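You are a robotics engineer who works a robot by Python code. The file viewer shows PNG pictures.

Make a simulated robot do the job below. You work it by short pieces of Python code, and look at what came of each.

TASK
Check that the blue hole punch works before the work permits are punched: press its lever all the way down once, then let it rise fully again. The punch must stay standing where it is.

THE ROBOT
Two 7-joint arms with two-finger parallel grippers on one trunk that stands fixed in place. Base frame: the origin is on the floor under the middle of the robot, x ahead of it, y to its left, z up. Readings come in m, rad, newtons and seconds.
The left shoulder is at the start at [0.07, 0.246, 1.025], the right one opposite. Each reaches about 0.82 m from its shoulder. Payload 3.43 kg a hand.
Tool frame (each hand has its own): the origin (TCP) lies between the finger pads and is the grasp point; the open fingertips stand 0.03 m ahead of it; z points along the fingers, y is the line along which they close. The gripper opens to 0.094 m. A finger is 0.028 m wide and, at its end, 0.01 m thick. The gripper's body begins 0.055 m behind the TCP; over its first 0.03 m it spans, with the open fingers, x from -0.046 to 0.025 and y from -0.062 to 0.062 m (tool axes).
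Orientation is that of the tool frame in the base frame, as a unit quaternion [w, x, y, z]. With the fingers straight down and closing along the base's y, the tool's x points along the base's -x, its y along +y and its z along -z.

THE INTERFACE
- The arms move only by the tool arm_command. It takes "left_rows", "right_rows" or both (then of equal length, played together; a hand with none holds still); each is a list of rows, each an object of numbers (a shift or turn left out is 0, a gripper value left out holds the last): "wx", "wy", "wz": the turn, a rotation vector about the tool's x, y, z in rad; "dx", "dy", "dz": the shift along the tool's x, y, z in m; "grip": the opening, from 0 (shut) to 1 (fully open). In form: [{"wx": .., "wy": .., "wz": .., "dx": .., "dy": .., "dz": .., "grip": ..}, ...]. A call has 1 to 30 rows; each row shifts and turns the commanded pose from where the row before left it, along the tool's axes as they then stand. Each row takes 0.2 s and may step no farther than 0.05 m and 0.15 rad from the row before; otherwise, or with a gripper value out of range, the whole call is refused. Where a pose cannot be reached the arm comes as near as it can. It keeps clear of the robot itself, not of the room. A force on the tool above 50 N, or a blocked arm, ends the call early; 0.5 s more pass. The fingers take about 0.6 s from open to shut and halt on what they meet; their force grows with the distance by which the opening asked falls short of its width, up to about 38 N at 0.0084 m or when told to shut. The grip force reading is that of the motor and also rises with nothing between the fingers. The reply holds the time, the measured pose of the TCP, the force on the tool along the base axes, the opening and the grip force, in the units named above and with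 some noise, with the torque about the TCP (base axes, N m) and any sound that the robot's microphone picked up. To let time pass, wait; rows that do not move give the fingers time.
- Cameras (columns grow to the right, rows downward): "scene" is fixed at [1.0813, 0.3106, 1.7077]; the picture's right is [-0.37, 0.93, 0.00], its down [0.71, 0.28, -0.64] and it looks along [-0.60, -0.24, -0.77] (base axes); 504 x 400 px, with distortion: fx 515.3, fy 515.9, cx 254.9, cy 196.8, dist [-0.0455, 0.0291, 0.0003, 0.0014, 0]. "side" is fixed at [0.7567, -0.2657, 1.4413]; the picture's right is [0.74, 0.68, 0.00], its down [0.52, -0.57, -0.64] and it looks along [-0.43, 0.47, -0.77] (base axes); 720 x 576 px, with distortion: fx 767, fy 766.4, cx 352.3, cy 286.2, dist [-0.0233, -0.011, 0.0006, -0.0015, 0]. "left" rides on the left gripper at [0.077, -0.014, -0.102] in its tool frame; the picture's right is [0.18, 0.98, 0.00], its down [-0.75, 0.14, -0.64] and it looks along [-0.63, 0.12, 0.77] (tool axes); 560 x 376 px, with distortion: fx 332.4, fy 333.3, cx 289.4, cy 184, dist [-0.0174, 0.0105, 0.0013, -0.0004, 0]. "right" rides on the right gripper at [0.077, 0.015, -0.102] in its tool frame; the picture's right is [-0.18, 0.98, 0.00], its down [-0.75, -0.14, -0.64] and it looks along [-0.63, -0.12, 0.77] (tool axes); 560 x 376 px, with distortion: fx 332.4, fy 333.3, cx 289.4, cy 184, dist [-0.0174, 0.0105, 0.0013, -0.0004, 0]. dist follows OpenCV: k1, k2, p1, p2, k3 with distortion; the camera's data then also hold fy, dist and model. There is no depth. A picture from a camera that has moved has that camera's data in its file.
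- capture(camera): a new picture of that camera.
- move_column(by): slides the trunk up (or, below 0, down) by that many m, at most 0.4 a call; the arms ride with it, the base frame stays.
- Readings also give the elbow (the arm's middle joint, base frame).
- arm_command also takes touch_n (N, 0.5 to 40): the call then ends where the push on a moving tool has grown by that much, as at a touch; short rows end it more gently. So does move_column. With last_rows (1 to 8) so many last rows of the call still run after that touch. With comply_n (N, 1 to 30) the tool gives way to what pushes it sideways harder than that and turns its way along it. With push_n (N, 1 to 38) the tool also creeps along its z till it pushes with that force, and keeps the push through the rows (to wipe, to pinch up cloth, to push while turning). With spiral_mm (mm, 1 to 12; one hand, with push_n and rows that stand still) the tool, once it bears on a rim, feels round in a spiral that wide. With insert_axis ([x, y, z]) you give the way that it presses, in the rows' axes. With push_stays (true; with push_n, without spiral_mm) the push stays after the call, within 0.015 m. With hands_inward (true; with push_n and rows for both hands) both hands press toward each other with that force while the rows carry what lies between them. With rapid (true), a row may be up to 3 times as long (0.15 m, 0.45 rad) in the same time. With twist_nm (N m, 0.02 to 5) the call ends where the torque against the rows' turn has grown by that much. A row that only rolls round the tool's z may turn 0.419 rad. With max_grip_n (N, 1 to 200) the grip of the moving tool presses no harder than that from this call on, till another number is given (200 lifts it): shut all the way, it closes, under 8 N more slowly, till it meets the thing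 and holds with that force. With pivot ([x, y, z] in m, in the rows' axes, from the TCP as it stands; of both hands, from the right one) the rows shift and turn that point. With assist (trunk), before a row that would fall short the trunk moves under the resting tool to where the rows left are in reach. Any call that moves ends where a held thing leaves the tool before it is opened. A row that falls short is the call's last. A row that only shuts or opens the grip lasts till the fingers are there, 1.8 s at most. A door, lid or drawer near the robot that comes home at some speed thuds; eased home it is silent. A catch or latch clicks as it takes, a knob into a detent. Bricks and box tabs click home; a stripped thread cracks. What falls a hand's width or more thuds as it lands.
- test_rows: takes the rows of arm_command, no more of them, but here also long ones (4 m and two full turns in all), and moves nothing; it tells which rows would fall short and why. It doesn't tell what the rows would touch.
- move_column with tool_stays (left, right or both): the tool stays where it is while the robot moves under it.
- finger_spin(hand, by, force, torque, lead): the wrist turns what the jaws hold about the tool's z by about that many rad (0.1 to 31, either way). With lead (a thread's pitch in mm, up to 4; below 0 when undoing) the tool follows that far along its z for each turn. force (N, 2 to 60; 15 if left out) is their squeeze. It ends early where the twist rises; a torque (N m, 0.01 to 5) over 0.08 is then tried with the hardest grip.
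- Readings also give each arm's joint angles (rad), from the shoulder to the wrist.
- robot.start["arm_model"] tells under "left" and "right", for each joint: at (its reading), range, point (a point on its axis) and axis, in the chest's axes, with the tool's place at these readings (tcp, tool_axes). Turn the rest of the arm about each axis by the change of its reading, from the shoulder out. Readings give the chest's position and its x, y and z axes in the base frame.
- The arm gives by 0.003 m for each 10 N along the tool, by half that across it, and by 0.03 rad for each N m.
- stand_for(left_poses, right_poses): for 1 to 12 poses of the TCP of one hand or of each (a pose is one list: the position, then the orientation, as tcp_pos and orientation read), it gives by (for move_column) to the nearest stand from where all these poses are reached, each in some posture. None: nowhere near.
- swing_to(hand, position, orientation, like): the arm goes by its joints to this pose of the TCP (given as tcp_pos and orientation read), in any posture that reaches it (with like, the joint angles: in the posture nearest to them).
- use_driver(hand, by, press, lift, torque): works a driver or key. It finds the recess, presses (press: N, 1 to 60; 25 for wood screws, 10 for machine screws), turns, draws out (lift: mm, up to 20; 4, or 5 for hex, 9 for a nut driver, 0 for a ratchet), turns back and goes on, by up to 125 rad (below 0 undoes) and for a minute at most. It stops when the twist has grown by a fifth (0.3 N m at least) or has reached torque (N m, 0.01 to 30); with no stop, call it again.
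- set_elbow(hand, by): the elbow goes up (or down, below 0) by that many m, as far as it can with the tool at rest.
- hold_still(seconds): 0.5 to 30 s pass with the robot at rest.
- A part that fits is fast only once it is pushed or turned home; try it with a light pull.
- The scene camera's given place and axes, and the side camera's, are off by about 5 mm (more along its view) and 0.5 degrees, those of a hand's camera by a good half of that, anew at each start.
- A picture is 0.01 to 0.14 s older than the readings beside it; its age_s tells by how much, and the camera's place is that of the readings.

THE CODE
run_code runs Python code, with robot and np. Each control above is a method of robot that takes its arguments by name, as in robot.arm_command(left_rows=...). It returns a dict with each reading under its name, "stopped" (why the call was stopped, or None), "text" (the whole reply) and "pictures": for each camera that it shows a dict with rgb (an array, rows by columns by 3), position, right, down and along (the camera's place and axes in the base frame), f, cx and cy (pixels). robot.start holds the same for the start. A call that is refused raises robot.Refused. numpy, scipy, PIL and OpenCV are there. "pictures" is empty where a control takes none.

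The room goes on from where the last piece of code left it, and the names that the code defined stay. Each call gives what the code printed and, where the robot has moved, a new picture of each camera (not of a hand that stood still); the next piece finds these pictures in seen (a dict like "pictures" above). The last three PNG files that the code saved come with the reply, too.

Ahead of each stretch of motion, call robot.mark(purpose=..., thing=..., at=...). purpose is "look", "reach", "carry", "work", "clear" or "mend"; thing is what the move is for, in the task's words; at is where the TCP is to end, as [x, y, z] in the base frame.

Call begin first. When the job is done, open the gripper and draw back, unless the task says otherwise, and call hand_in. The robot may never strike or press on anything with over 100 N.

Request:
begin()

```text
The code runs in /workdir/runs/start0.
t: 0.0
left_tcp_pos: [0.5174, 0.2753, 0.9939]
left_orientation: [0.0, 0.0, 1.0, 0.0]
left_force: [0.0, -0.3, -0.4]
left_torque: [-0.03, 0.01, 0.0]
left_finger_gap: 0.0939
left_finger_force: 0.1
left_joint angles: [2.789, 0.075, -0.019, 1.611, 0.326, -1.391, 0.377]
left_elbow: [0.1963, 0.2669, 1.288]
right_tcp_pos: [0.4671, -0.1442, 1.0533]
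right_orientation: [0.0, 0.0, 1.0, 0.002]
right_force: [0.9, -0.7, 0.1]
right_torque: [-0.01, -0.02, 0.01]
right_finger_gap: 0.0939
right_finger_force: 0.1
right_joint angles: [2.531, 0.571, 0.991, 1.669, 1.728, 1.894, -2.896]
right_elbow: [0.2306, -0.3825, 1.2255]
trunk travel left (down, up): [-0.605, 0.235]
chest position: [0.0, 0.0003, 1.0257]
chest axes: [[1.0, -0.0002, -0.0001], [0.0002, 1.0, 0.0], [0.0001, 0.0, 1.0]]
at 0 s; pictures: scene, right, left, side
```

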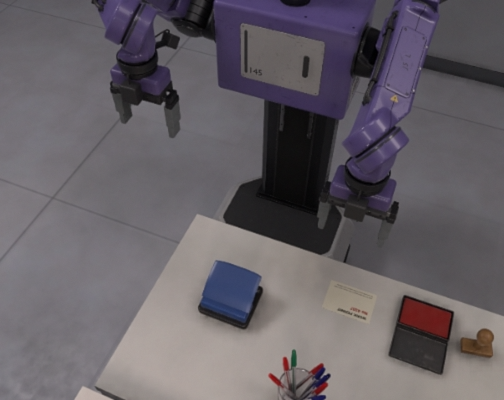

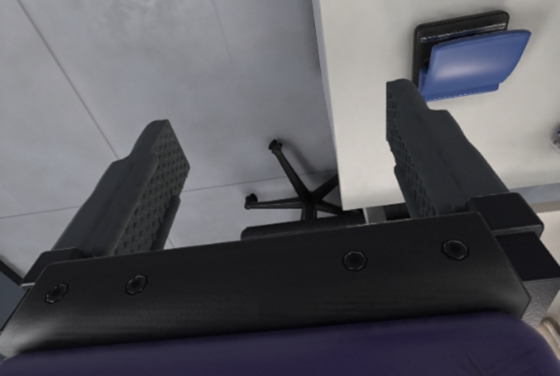

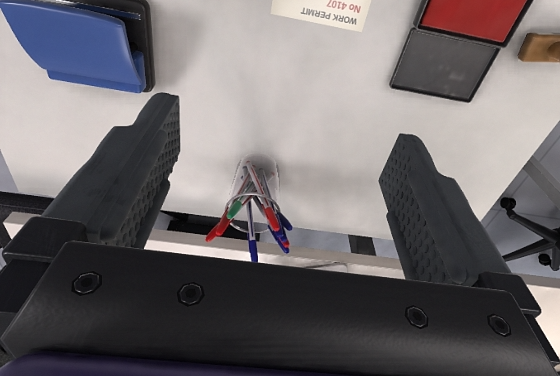

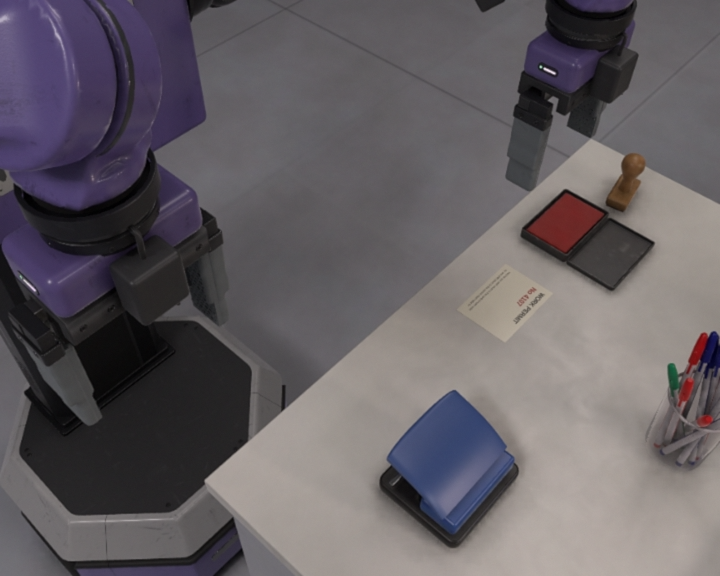

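```python
import cv2
from PIL import Image
S=robot.start
print(S.keys())
P=S['pictures']
for k,v in P.items():
    print(k,{a:(b if a!='rgb' else b.shape) for a,b in v.items()})
def crop(pic,box,sc,name):
    im=Image.fromarray(pic['rgb']).crop(box)
    im=im.resize((im.width*sc,im.height*sc),Image.BICUBIC); im.save(name)
crop(P['side'],(360,375,540,560),5,'a.png')
crop(P['scene'],(180,245,280,345),9,'b.png')
crop(P['right'],(395,0,555,120),6,'c.png')
```

```text
dict_keys(['stopped', 'text', 't', 'left_tcp_pos', 'left_orientation', 'left_force', 'left_torque', 'left_finger_gap', 'left_finger_force', 'left_joint angles', 'left_elbow', 'right_tcp_pos', 'right_orientation', 'right_force', 'right_torque', 'right_finger_gap', 'right_finger_force', 'right_joint angles', 'right_elbow', 'trunk travel left (down, up)', 'chest position', 'chest axes', 'pictures', 'arm_model'])
scene {'position': array([1.0813, 0.3106, 1.7077]), 'right': array([-0.3714,  0.9285,  0.    ]), 'down': array([ 0.7122,  0.2849, -0.6416]), 'along': array([-0.5957, -0.2383, -0.767 ]), 'f': 515.3, 'cx': 254.9, 'cy': 196.8, 'fy': 515.9, 'dist': array([-0.0455,  0.0291,  0.0003,  0.0014,  0.    ]), 'model': 'radial', 'age_s': 0.099, 'rgb': (400, 504, 3)}
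right {'position': array([ 0.3914, -0.1308,  1.1549]), 'right': array([0.1853, 0.9827, 0.0016]), 'down': array([ 0.753 , -0.143 ,  0.6423]), 'along': array([ 0.6314, -0.1178, -0.7665]), 'f': 332.4, 'cx': 289.4, 'cy': 184.0, 'fy': 333.3, 'dist': array([-0.0174,  0.0105,  0.0013, -0.0004,  0.    ]), 'model': 'radial', 'age_s': 0.11, 'rgb': (376, 560, 3)}
left {'position': array([0.4403, 0.2625, 1.0954]), 'right': array([-1.839e-01,  9.830e-01, -6.000e-04]), 'down': array([0.7526, 0.1412, 0.6431]), 'along': array([ 0.6323,  0.1179, -0.7658]), 'f': 332.4, 'cx': 289.4, 'cy': 184.0, 'fy': 333.3, 'dist': array([-0.0174,  0.0105,  0.0013, -0.0004,  0.    ]), 'model': 'radial', 'age_s': 0.12, 'rgb': (376, 560, 3)}
side {'position': array([ 0.7567, -0.2657,  1.4413]), 'right': array([0.7367, 0.6763, 0.    ]), 'down': array([ 0.5207, -0.5672, -0.6381]), 'along': array([-0.4316,  0.4701, -0.7699]), 'f': 767.0, 'cx': 352.3, 'cy': 286.2, 'fy': 766.4, 'dist': array([-0.0233, -0.011 ,  0.0006, -0.0015,  0.    ]), 'model': 'radial', 'age_s': 0.13, 'rgb': (576, 720, 3)}
at 0 s; pictures: a.png, b.png, c.png
```

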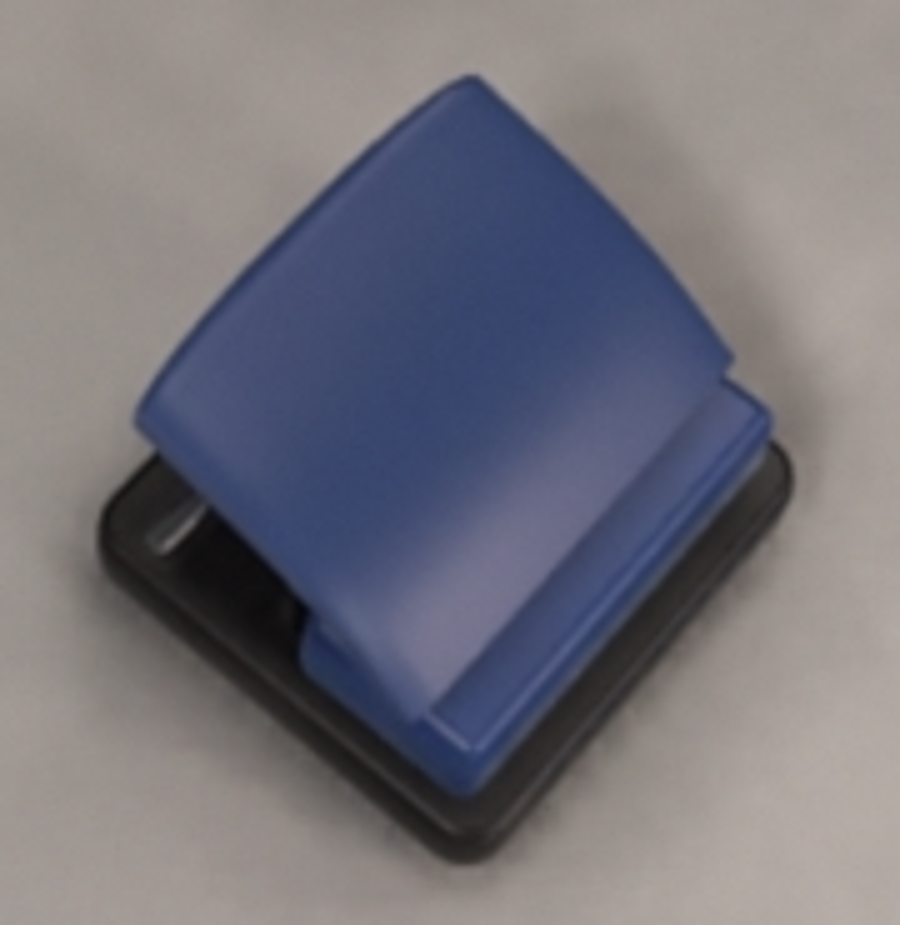

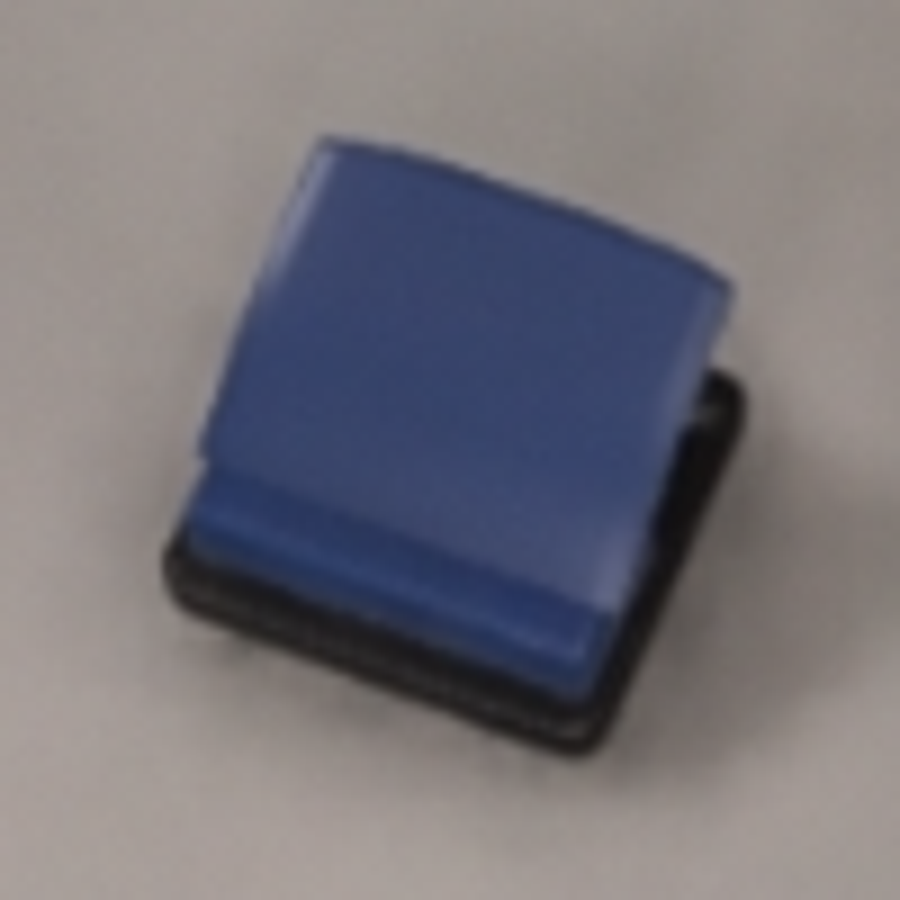

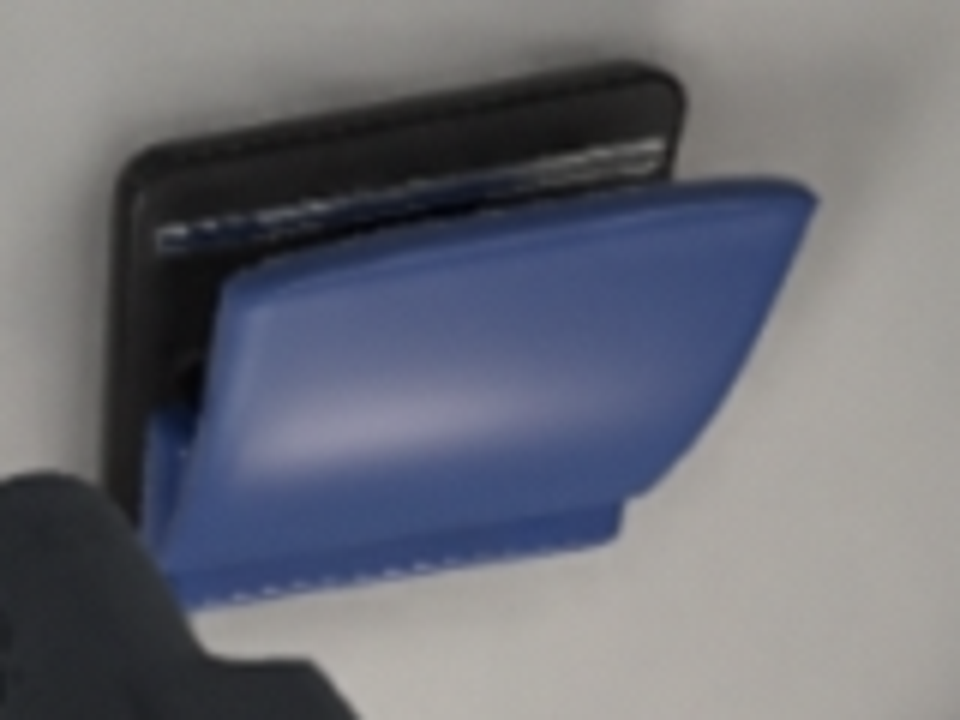

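```python
crop(P['left'],(0,0,180,110),5,'a.png')
def ray(pic,u,v):
    K=np.array([[pic['f'],0,pic['cx']],[0,pic['fy'],pic['cy']],[0,0,1.]])
    p=cv2.undistortPoints(np.array([[[u,v]]],float),K,np.array(pic['dist']))[0,0]
    d=pic['right']*p[0]+pic['down']*p[1]+pic['along']
    return np.array(pic['position']),d/np.linalg.norm(d)
def proj(pic,X):
    X=np.atleast_2d(X)-pic['position']
    c=np.stack([X@pic['right'],X@pic['down'],X@pic['along']],1)
    K=np.array([[pic['f'],0,pic['cx']],[0,pic['fy'],pic['cy']],[0,0,1.]])
    return cv2.projectPoints(c,np.zeros(3),np.zeros(3),K,np.array(pic['dist']))[0][:,0]
def tri(obs):
    A=np.zeros((3,3));b=np.zeros(3);R=[]
    for pic,u,v in obs:
        o,d=ray(pic,u,v);M=np.eye(3)-np.outer(d,d);A+=M;b+=M@o;R.append((o,M))
    X=np.linalg.solve(A,b)
    return X.round(4),[round(float(np.linalg.norm(M@(X-o))),4) for o,M in R]
def onz(pic,u,v,z):
    o,d=ray(pic,u,v);return (o+d*(z-o[2])/d[2]).round(4)
sd=lambda x,y:(P['side'],360+x/5-.5,375+y/5-.5)
sc=lambda x,y:(P['scene'],180+x/9-.5,245+y/9-.5)
rt=lambda x,y:(P['right'],395+x/6-.5,0+y/6-.5)
print('lever tip -y',tri([sd(138,420),sc(322,138),rt(228,280)]))
print('lever tip +y',tri([sd(475,75),sc(735,288),rt(815,195)]))
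print('lever low -y',tri([sd(422,718),sc(202,460)]))
print('lever low +y',tri([sd(735,360),sc(622,612),rt(645,493)]))
print('block top -y',tri([sd(472,750),sc(195,515)]))
print('block top +y',tri([sd(765,410),sc(585,655),rt(620,535)]))
print('desk corner',tri([(P['side'],205,482),(P['scene'],197,214)]))
```

```text
lever tip -y (array([0.5457, 0.0078, 0.7645]), [0.0042, 0.0038, 0.0038])
lever tip +y (array([0.5478, 0.1139, 0.7658]), [0.0025, 0.0023, 0.0024])
lever low -y (array([0.6238, 0.0083, 0.7431]), [0.0015, 0.0015])
lever low +y (array([0.6196, 0.1141, 0.7335]), [0.0021, 0.0021, 0.0019])
block top -y (array([0.6344, 0.0116, 0.7378]), [0.0022, 0.0022])
block top +y (array([0.6307, 0.1106, 0.731 ]), [0.0017, 0.0034, 0.0028])
desk corner (array([ 0.4099, -0.1121,  0.7078]), [0.0009, 0.0009])
at 0 s; pictures: a.png
```

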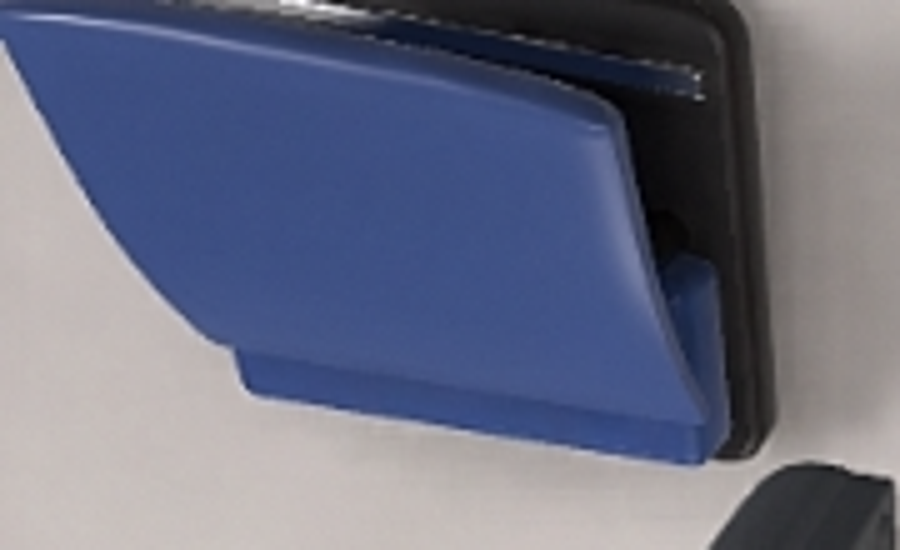

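```python
lf=lambda x,y:(P['left'],x/5-.5,y/5-.5)
print('lever tip +y',tri([sd(475,75),sc(735,288),rt(815,195),lf(615,108)]), tri([rt(815,195),lf(615,108)]))
print('lever low +y',tri([sd(735,360),sc(622,612),rt(645,493),lf(708,422)]),tri([rt(645,493),lf(708,422)]))
print('lever low -y',tri([sd(422,718),sc(202,460),lf(222,345)]))
print('block top +y',tri([sd(765,410),sc(585,655),rt(620,535),lf(703,462)]))
crop(P['side'],(445,130,675,350),4,'a.png')
crop(P['scene'],(310,265,504,385),5,'b.png')
crop(P['left'],(255,0,560,120),4,'c.png')
```

```text
lever tip +y (array([0.5481, 0.1174, 0.7615]), [0.001, 0.0067, 0.0012, 0.0066]) (array([0.551 , 0.1213, 0.7541]), [0.001, 0.001])
lever low +y (array([0.6213, 0.1173, 0.7311]), [0.0012, 0.0058, 0.0026, 0.0077]) (array([0.6266, 0.1211, 0.7222]), [0.0028, 0.0028])
lever low -y (array([0.6231, 0.0124, 0.7342]), [0.0024, 0.007, 0.0078])
block top +y (array([0.6325, 0.114 , 0.7287]), [0.0018, 0.0065, 0.0027, 0.0081])
at 0 s; pictures: a.png, b.png, c.png
```

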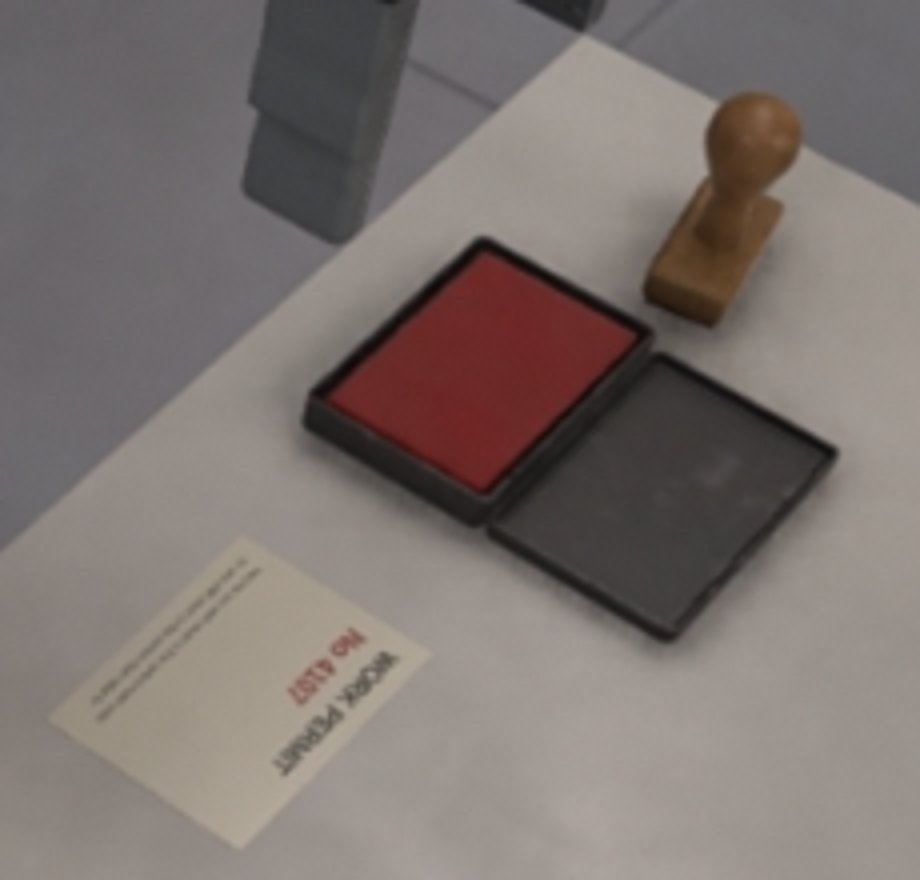

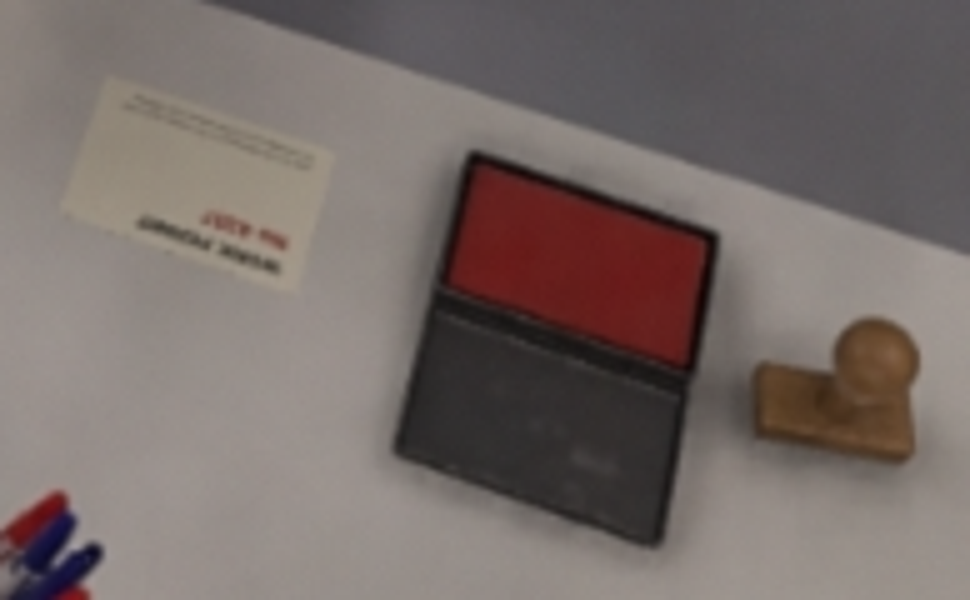

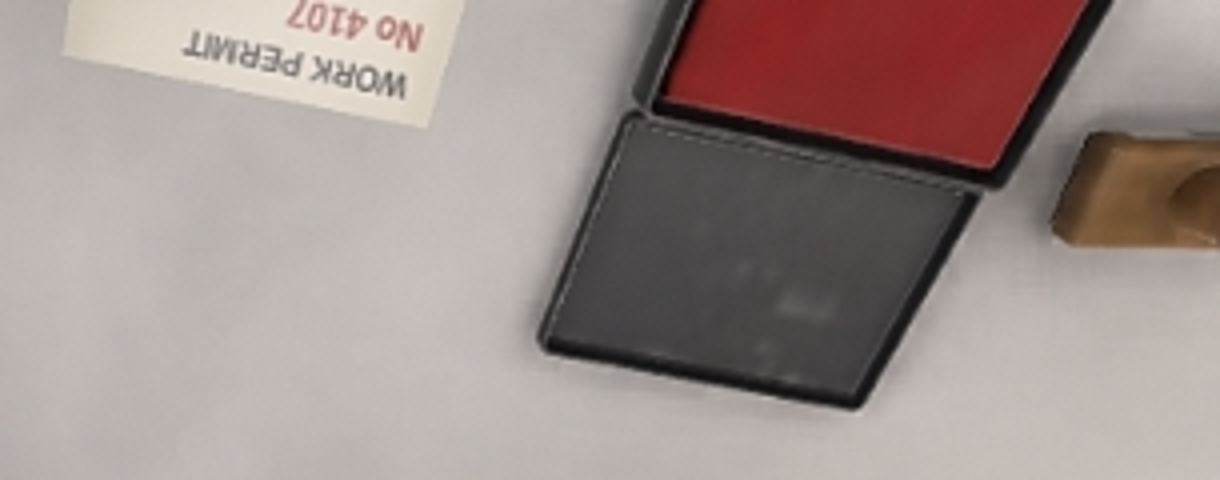

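```python
from scipy.optimize import least_squares
from scipy.spatial.transform import Rotation as Rot
sd=lambda x,y:('side',360+x/5-.5,375+y/5-.5)
sc=lambda x,y:('scene',180+x/9-.5,245+y/9-.5)
rt=lambda x,y:('right',395+x/6-.5,0+y/6-.5)
lf=lambda x,y:('left',x/5-.5,y/5-.5)
sd2=lambda x,y:('side',445+x/4-.5,130+y/4-.5)
sc2=lambda x,y:('scene',310+x/5-.5,265+y/5-.5)
lf2=lambda x,y:('left',255+x/4-.5,y/4-.5)
pts={
'tip-':([sd(138,420),sc(322,138),rt(228,280)],1.2),
'tip+':([sd(475,75),sc(735,288),rt(815,195),lf(615,108)],1.2),
'low-':([sd(422,718),sc(202,460),lf(222,345)],1.2),
'low+':([sd(735,360),sc(622,612),rt(645,493),lf(708,422)],1.2),
'blk-':([sd(472,750),sc(195,515),lf(248,388)],1.5),
'blk+':([sd(765,410),sc(585,655),rt(618,535),lf(700,458)],1.5),
'desk':([('side',205,482),('scene',197,214)],1.2),
'c1':([sd2(48,717),sc2(108,75)],.5),
'c2':([sd2(243,535),sc2(337,147)],.5),
'c3':([sd2(432,654),sc2(297,294),lf2(427,128)],.5),
'c4':([sd2(241,850),sc2(60,214),lf2(62,53)],.5),
'r1':([sd2(325,402),sc2(479,164)],.6),
'r2':([sd2(485,250),sc2(706,238)],.6),
'r3':([sd2(638,336),sc2(688,367),lf2(993,168)],.6),
'r4':([sd2(484,492),sc2(449,285),lf2(662,95)],.6),
'knob':([sd2(753,140),sc2(877,358)],.6),
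}
cams=['side','scene','left','right'];names=list(pts)
def adj(pic,p):
    R=Rot.from_rotvec(p[3:]).as_matrix();q=dict(pic)
    q['position']=pic['position']+p[:3]
    for a in('right','down','along'):q[a]=R@pic[a]
    return q
X0=np.array([tri([(P[c],u,v) for c,u,v in pts[n][0]])[0] for n in names])
def res(x):
    C={c:adj(P[c],x[6*i:6*i+6]) for i,c in enumerate(cams)};X=x[24:].reshape(-1,3);r=[]
    for i,c in enumerate(cams):
        s=1 if i<2 else .6
        r+=list(x[6*i:6*i+3]/(.004*s))+list(x[6*i+3:6*i+6]/(.007*s))
    for n,Xi in zip(names,X):
        for c,u,v in pts[n][0]: r+=list((proj(C[c],Xi)[0]-[u,v])/pts[n][1])
    z=np.array([X[names.index(n),2] for n in('desk','c1','c2','c3','c4')]);r+=list((z-z.mean())/.0007)
    _,u,v=sd2(292,220)
    r+=list((proj(C['side'],np.array([.5174,.2753-.057,.9639]))[0]-[u,v])/2)
    return np.array(r)
o=least_squares(res,np.r_[np.zeros(24),X0.ravel()],x_scale=.01)
print(o.cost,o.x[:24].reshape(4,6).round(4))
cov=np.linalg.inv(o.jac.T@o.jac);sg=np.sqrt(np.diag(cov))[24:].reshape(-1,3)
for n,Xi,s in zip(names,o.x[24:].reshape(-1,3),sg):print(n,Xi.round(4),s.round(4))
C={c:adj(P[c],o.x[6*i:6*i+6]) for i,c in enumerate(cams)}
camfix={c:o.x[6*i:6*i+6].copy() for i,c in enumerate(cams)}
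zt=o.x[24:].reshape(-1,3)[names.index('c3'),2]
for nm,ob in dict(a=sd(98,545),b=sd(465,865),c=sd(795,480),d=sc(165,590),e=sc(590,758),f=sc(748,385),g=rt(125,160),h=rt(665,65),i=lf(765,455)).items():
    print(nm,onz(C[ob[0]],ob[1],ob[2],zt+.004))
```

```text
11.269640708098981 [[ 0.0006 -0.0034  0.0031  0.0039 -0.0034  0.001 ]
 [-0.0012  0.0018 -0.0024  0.0064 -0.0023 -0.0013]
 [-0.0017 -0.0014 -0.0011 -0.0027  0.0032 -0.0022]
 [ 0.0003  0.0012  0.0009  0.0018 -0.0011  0.0011]]
tip- [0.547  0.0141 0.7562] [0.0019 0.002  0.0036]
tip+ [0.548  0.1207 0.759 ] [0.0017 0.0019 0.0029]
low- [0.6225 0.0153 0.7297] [0.0019 0.002  0.0033]
low+ [0.6219 0.1204 0.7287] [0.0018 0.002  0.0031]
blk- [0.6333 0.0175 0.7276] [0.002  0.0021 0.0035]
blk+ [0.6326 0.1169 0.7262] [0.0019 0.0021 0.0034]
desk [ 0.4037 -0.1086  0.6893] [0.0029 0.0023 0.0033]
c1 [0.4567 0.256  0.6894] [0.002  0.0023 0.0033]
c2 [0.4566 0.3606 0.6894] [0.002  0.0026 0.0033]
c3 [0.531  0.3609 0.6892] [0.0018 0.0025 0.0032]
c4 [0.5309 0.2553 0.6893] [0.0017 0.0021 0.0032]
r1 [0.4465 0.4203 0.6994] [0.0022 0.003  0.0039]
r2 [0.4468 0.5186 0.7019] [0.0024 0.0034 0.004 ]
r3 [0.5085 0.5206 0.7001] [0.002  0.0033 0.0037]
r4 [0.5086 0.42   0.7006] [0.0019 0.0027 0.0035]
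knob [0.5037 0.581  0.7473] [0.0023 0.0035 0.0038]
a [0.5412 0.0133 0.6932]
b [0.6403 0.0114 0.6932]
c [0.6408 0.125  0.6932]
d [0.6403 0.0097 0.6932]
e [0.6422 0.121  0.6932]
f [0.5357 0.1195 0.6932]
g [0.5401 0.0119 0.6932]
h [0.5415 0.124  0.6932]
i [0.647  0.1205 0.6932]
at 0 s; pictures: none, as the robot has not moved
```

```python
def ony(ob,y):
    o_,d=ray(C[ob[0]],ob[1],ob[2]);return (o_+d*(y-o_[1])/d[1]).round(4)
for p in [(735,360),(690,298),(640,237),(600,195),(560,155),(520,115),(480,77)]: print('side +y',ony(sd(*p),.1205))
for p in [(222,345),(200,335),(150,278),(100,213),(50,130),(0,35)]: print('left -y',ony(lf(*p),.0148))
for p in [(645,493),(690,440),(735,365),(775,290),(817,205)]: print('right +y',ony(rt(*p),.1205))
print('tip mid',ony(sd(285,232),.0675),ony(sc(530,190),.0675),ony(rt(540,215),.0675),ony(lf(290,35),.0675))
print(tri([(C[c],u,v) for c,u,v in [sd(290,236),sc(528,196),rt(540,225),lf(290,45)]]))
def pose(r,h='left'):
    q=r[h+'_orientation'];return np.array(r[h+'_tcp_pos']),Rot.from_quat([q[1],q[2],q[3],q[0]])
p0,R0=pose(S)
d=R0.inv().apply(np.array([.575,.0675,.81])-p0)
print(robot.test_rows(left_rows=[dict(dx=d[0],dy=d[1],dz=d[2]),dict(dx=.012,dz=.07)])['text'])
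print(S['arm_model']['left'])
```

```text
side +y [0.6214 0.1205 0.7284]
side +y [0.6081 0.1205 0.7382]
side +y [0.5939 0.1205 0.7465]
side +y [0.5829 0.1205 0.7507]
side +y [0.572  0.1205 0.7543]
side +y [0.561  0.1205 0.7579]
side +y [0.5501 0.1205 0.7609]
left -y [0.6238 0.0148 0.7283]
left -y [0.6192 0.0148 0.7345]
left -y [0.6033 0.0148 0.7444]
left -y [0.5875 0.0148 0.7527]
left -y [0.5704 0.0148 0.7586]
left -y [0.5531 0.0148 0.763 ]
right +y [0.6221 0.1205 0.7275]
right +y [0.6049 0.1205 0.7394]
right +y [0.5853 0.1205 0.7485]
right +y [0.5679 0.1205 0.7552]
right +y [0.5501 0.1205 0.7613]
tip mid [0.5417 0.0675 0.7548] [0.5476 0.0675 0.77  ] [0.5412 0.0675 0.7645] [0.5429 0.0675 0.765 ]
(array([0.5448, 0.0661, 0.7625]), [0.0021, 0.0004, 0.0028, 0.0007])
every row is in reach
{'at': [2.78816, 0.07505, -0.0192, 1.61111, 0.3262, -1.39033, 0.37751], 'range': [[-1.15192, 2.96706], [-0.40143, 2.56563], [-2.56563, 2.56563], [0.03491, 2.51327], [-2.86234, 2.86234], [-2.86234, 2.86234], [-3.00197, 3.00197]], 'point': [[0.0699, 0.1771, 0.0001], [0.0699, 0.2463, 0.0001], [0.0998, 0.2528, 0.0813], [0.1976, 0.2685, 0.2607], [0.3077, 0.2725, 0.2468], [0.5176, 0.2762, 0.1593], [0.5176, 0.2762, 0.1043]], 'axis': [[0.0, -1.0, 0.0], [-0.9382, 0.0, 0.346], [-0.345, -0.0749, -0.9356], [-0.044, 0.997, -0.0636], [-0.9229, -0.0162, 0.3846], [-0.3194, -0.8049, 0.5], [-0.0002, -0.0001, 1.0]], 'slides': [False, False, False, False, False, False, False], 'tcp': [0.5176, 0.2762, -0.0307], 'tool_axes': [[-1.0, 0.0002, -0.0002], [0.0002, 1.0, 0.0001], [0.0002, 0.0001, -1.0]]}
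at 0 s; pictures: scene, side
```

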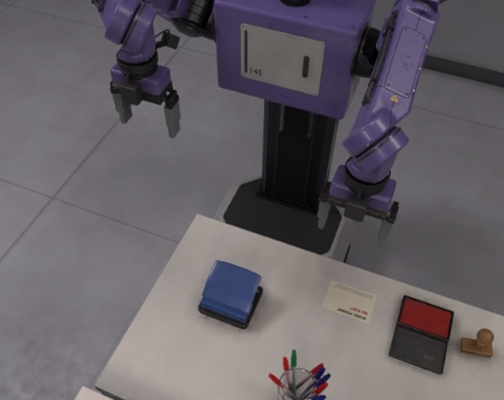

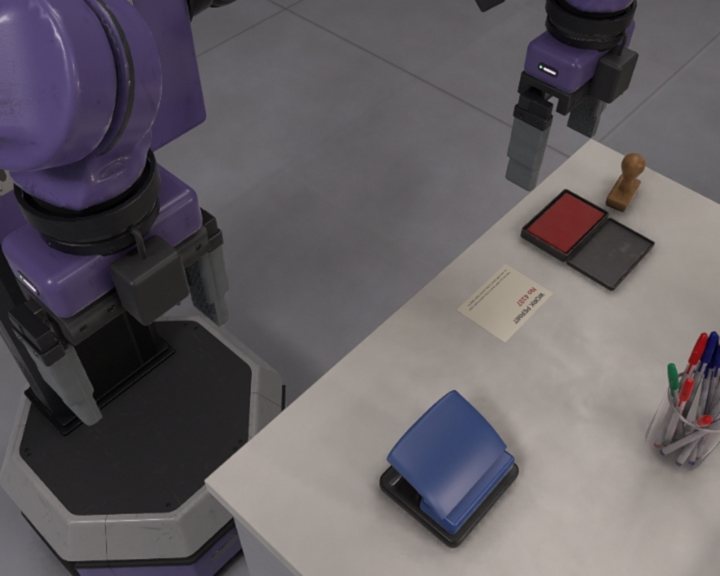

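```python
Rd=Rot.from_quat([0,1,0,0])
def rows_from(way,start,grips=None):
    rows=[];prev=np.array(start)
    for i,w in enumerate(way):
        d=Rd.inv().apply(np.array(w)-prev);prev=np.array(w)
        r=dict(dx=float(d[0]),dy=float(d[1]),dz=float(d[2]))
        if grips is not None:r['grip']=float(grips[i])
        rows.append(r)
    return rows
goal=np.array([.572,.0675,.812]);N=12
ss=lambda t:(lambda t:t*t*(3-2*t))(np.clip(t,0,1))
way=[p0+(goal-p0)*np.array([ss(i/(N-2)),ss(i/(N-2)),ss(i/N)]) for i in range(1,N+1)]
rows=rows_from(way,p0,[max(0,1-i/7) for i in range(1,N+1)])
print(max(np.linalg.norm([r['dx'],r['dy'],r['dz']]) for r in rows))
robot.mark(purpose='reach',thing='lever of the blue hole punch',at=goal.tolist())
r=robot.arm_command(left_rows=rows);print(r['text'])
Q=r['pictures'];print(Q.keys())
crop(Q['side'],(340,300,580,560),4,'a.png')
```

```text
0.03896917649781318
t: 3.0
left_tcp_pos: [0.573, 0.0674, 0.8123]
left_orientation: [-0.001, 0.0, 1.0, -0.002]
left_force: [-0.5, 0.6, 0.8]
left_torque: [-0.02, -0.03, 0.02]
left_finger_gap: 0.0003
left_finger_force: 27.1
left_joint angles: [2.238, -0.199, 0.293, 1.295, 0.162, -1.096, 0.712]
left_elbow: [0.3095, 0.1814, 1.1775]
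right_tcp_pos: [0.4673, -0.1444, 1.0532]
right_orientation: [0.0, 0.0, 1.0, 0.002]
right_force: [0.1, -0.6, 0.1]
right_torque: [0.0, 0.02, 0.01]
right_finger_gap: 0.0939
right_finger_force: 0.2
right_joint angles: [2.531, 0.571, 0.99, 1.669, 1.728, 1.892, -2.894]
right_elbow: [0.2333, -0.3812, 1.2273]
left joints allow a turn about the tool's z of: [4.538, -0.873]
trunk travel left (down, up): [-0.605, 0.235]
chest position: [0.0, 0.0002, 1.0261]
chest axes: [[1.0, 0.0, -0.0002], [0.0, 1.0, 0.0001], [0.0002, -0.0001, 1.0]]
dict_keys([])
Traceback (most recent call last):
  File "code6", line 19, in <module>
    crop(Q['side'],(340,300,580,560),4,'a.png')
         ~^^^^^^^^
KeyError: 'side'
at 3 s; pictures: scene, left, side
```

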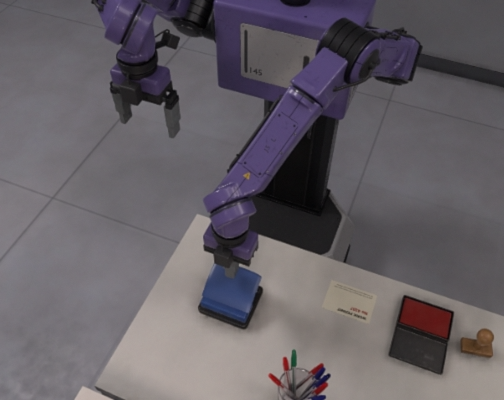

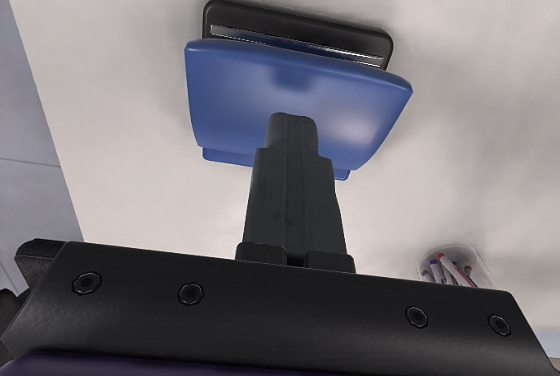

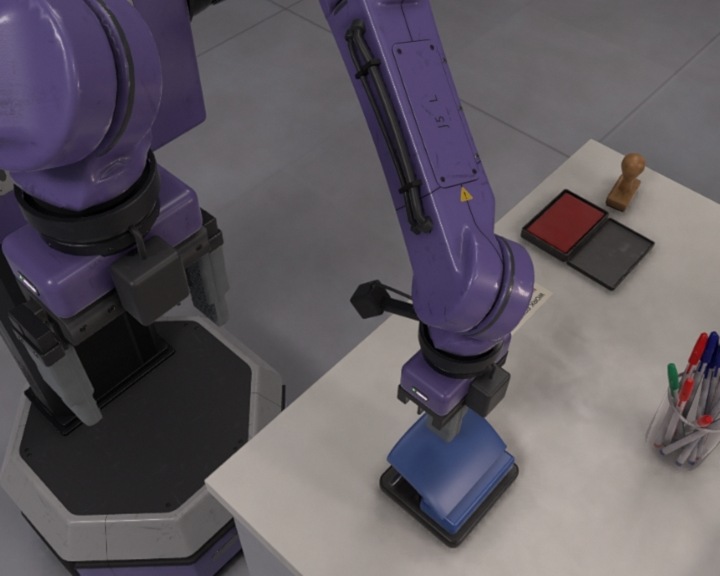

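```python
Q0=dict(seen)
L=adj(seen['left'],camfix['left'])
X=o.x[24:].reshape(-1,3)
print({n:proj(L,X[i])[0].round(1) for i,n in enumerate(names[:6])})
f=lambda ob:(C[ob[0]],ob[1],ob[2])
print('tip-',tri([(L,186,44),f(sd(138,420)),f(sc(322,138)),f(rt(228,280))]))
print('tip+',tri([(L,412,88),f(sd(475,75)),f(sc(735,288)),f(rt(815,195)),f(lf(615,108))]))
print('base front',onz(L,250,4,.692),onz(L,375,25,.692))
print('finger',proj(L,np.array([.573-.014,.0674,.7823])))
crop(seen['left'],(160,0,440,200),4,'a.png')
crop(seen['side'],(360,375,540,560),5,'b.png')
```

```text
{'tip-': array([190. ,  37.5]), 'tip+': array([413.2,  84.1]), 'low-': array([202. , 144.9]), 'low+': array([356.3, 167.2]), 'blk-': array([205.5, 156.9]), 'blk+': array([346.5, 176.3])}
tip- (array([0.5474, 0.0131, 0.7591]), [0.0017, 0.0012, 0.0008, 0.0023])
tip+ (array([0.5485, 0.1206, 0.7596]), [0.0011, 0.0003, 0.0006, 0.0003, 0.0017])
base front [0.5421 0.0345 0.692 ] [0.5396 0.112  0.692 ]
finger [[301.58200991 107.98458468]]
at 3 s; pictures: a.png, b.png
```

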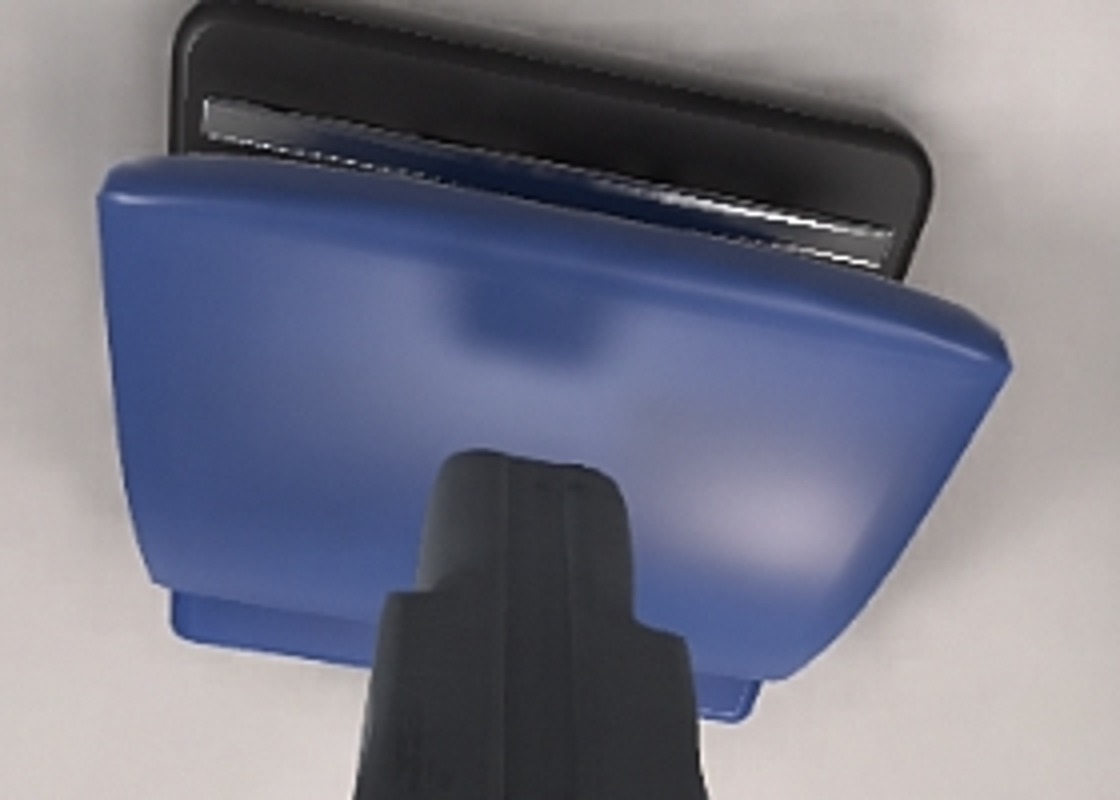

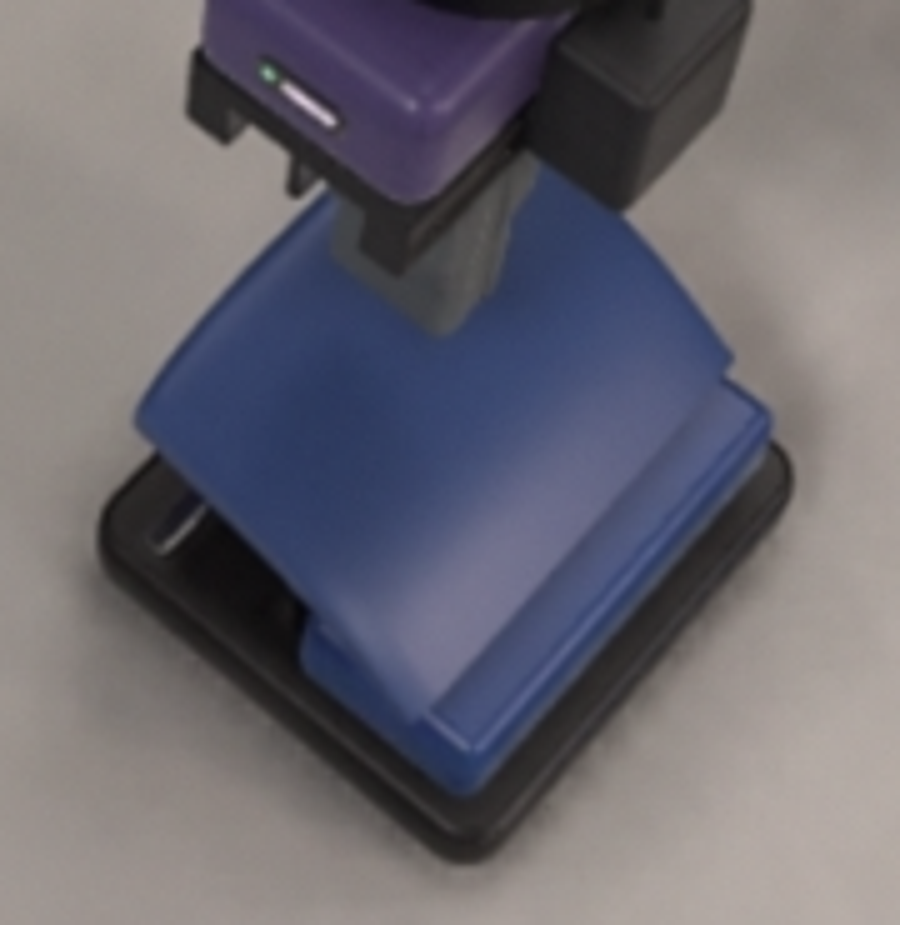

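```python
robot.mark(purpose='reach',thing='lever of the blue hole punch',at=[.572,.0675,.791])
r=robot.arm_command(left_rows=[dict(dz=.004)]*8,touch_n=2.5);print(r['text'])
```

```text
t: 5.0
left_tcp_pos: [0.5723, 0.0686, 0.7908]
left_orientation: [-0.001, -0.001, 1.0, -0.002]
left_force: [1.5, 0.6, 1.6]
left_torque: [0.02, -0.03, 0.01]
left_finger_gap: 0.0003
left_finger_force: 27.0
left_joint angles: [2.192, -0.208, 0.279, 1.288, 0.147, -1.051, 0.698]
left_elbow: [0.3174, 0.1784, 1.168]
right_tcp_pos: [0.4672, -0.1443, 1.053]
right_orientation: [0.0, 0.0, 1.0, 0.002]
right_force: [0.0, 0.2, 1.2]
right_torque: [0.02, -0.01, -0.01]
right_finger_gap: 0.0939
right_finger_force: 0.0
right_joint angles: [2.529, 0.572, 0.99, 1.669, 1.728, 1.892, -2.894]
right_elbow: [0.2333, -0.3812, 1.2273]
left joints allow a turn about the tool's z of: [4.363, -0.873]
trunk travel left (down, up): [-0.606, 0.234]
chest position: [0.0, 0.0002, 1.0261]
chest axes: [[1.0, 0.0, -0.0001], [0.0, 1.0, 0.0001], [0.0001, -0.0001, 1.0]]
stopped in row 8 (left hand): the force on the tool changed by as much as was asked; the commanded pose now lies on the row's line, as far along as the tool got
at 5 s; pictures: scene, left, side
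```

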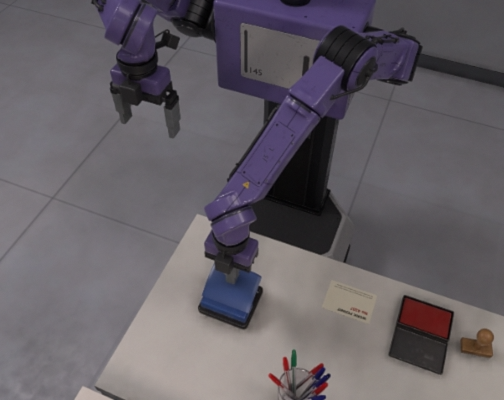

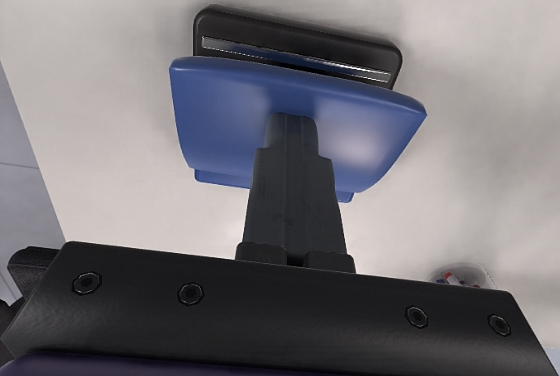

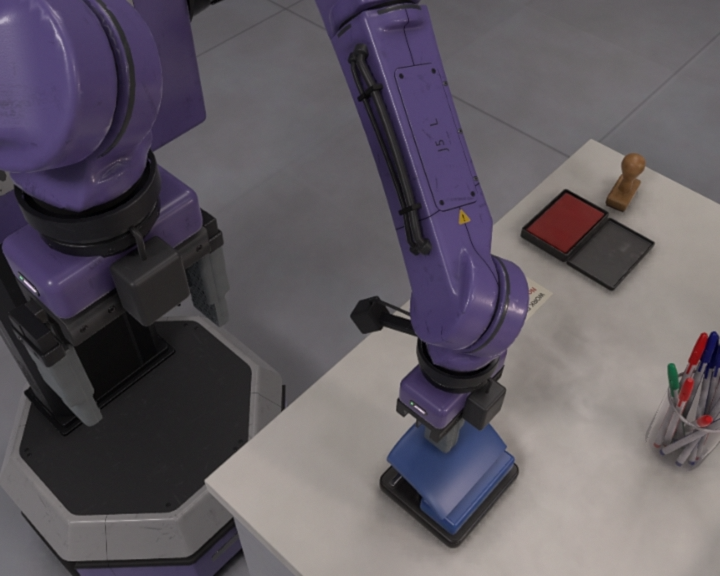

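```python
pc=np.array([.572,.0675,.7908]);rad=.070;a0=np.radians(35)
def arc(deg):
    a=a0-np.radians(deg);return pc+np.array([-rad*(np.cos(a)-np.cos(a0)),0,rad*(np.sin(a)-np.sin(a0))])
way=[arc(d) for d in np.linspace(0,18,7)[1:]]
robot.mark(purpose='work',thing='lever of the blue hole punch',at=way[-1].tolist())
r=robot.arm_command(left_rows=rows_from(way,pc),touch_n=30);print(r['text'])
cmd=way[-1];print(cmd)
crop(robot.capture(camera='side')['pictures']['side'],(360,375,540,560),5,'a.png')
crop(robot.capture(camera='right')['pictures']['right'],(395,0,555,120),6,'b.png')
```

```text
t: 6.8
left_tcp_pos: [0.5649, 0.0673, 0.7756]
left_orientation: [0.001, -0.001, 1.0, -0.003]
left_force: [4.9, -1.4, 8.9]
left_torque: [-0.04, -0.01, -0.01]
left_finger_gap: 0.0003
left_finger_force: 26.5
left_joint angles: [2.189, -0.215, 0.274, 1.333, 0.129, -0.983, 0.682]
left_elbow: [0.3195, 0.1781, 1.1655]
right_tcp_pos: [0.4668, -0.1446, 1.0532]
right_orientation: [0.0, 0.0, 1.0, 0.002]
right_force: [-0.3, 0.1, 0.5]
right_torque: [0.0, -0.03, 0.01]
right_finger_gap: 0.0939
right_finger_force: 0.1
right_joint angles: [2.529, 0.571, 0.99, 1.67, 1.728, 1.892, -2.894]
right_elbow: [0.2333, -0.3812, 1.2273]
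left joints allow a turn about the tool's z of: [4.363, -0.698]
trunk travel left (down, up): [-0.606, 0.234]
chest position: [-0.0005, -0.0001, 1.0262]
chest axes: [[1.0, 0.0, 0.0004], [0.0, 1.0, 0.0004], [-0.0004, -0.0004, 1.0]]
[0.56239931 0.0675     0.77111567]
at 7 s; pictures: scene, left, side, a.png, b.png
```

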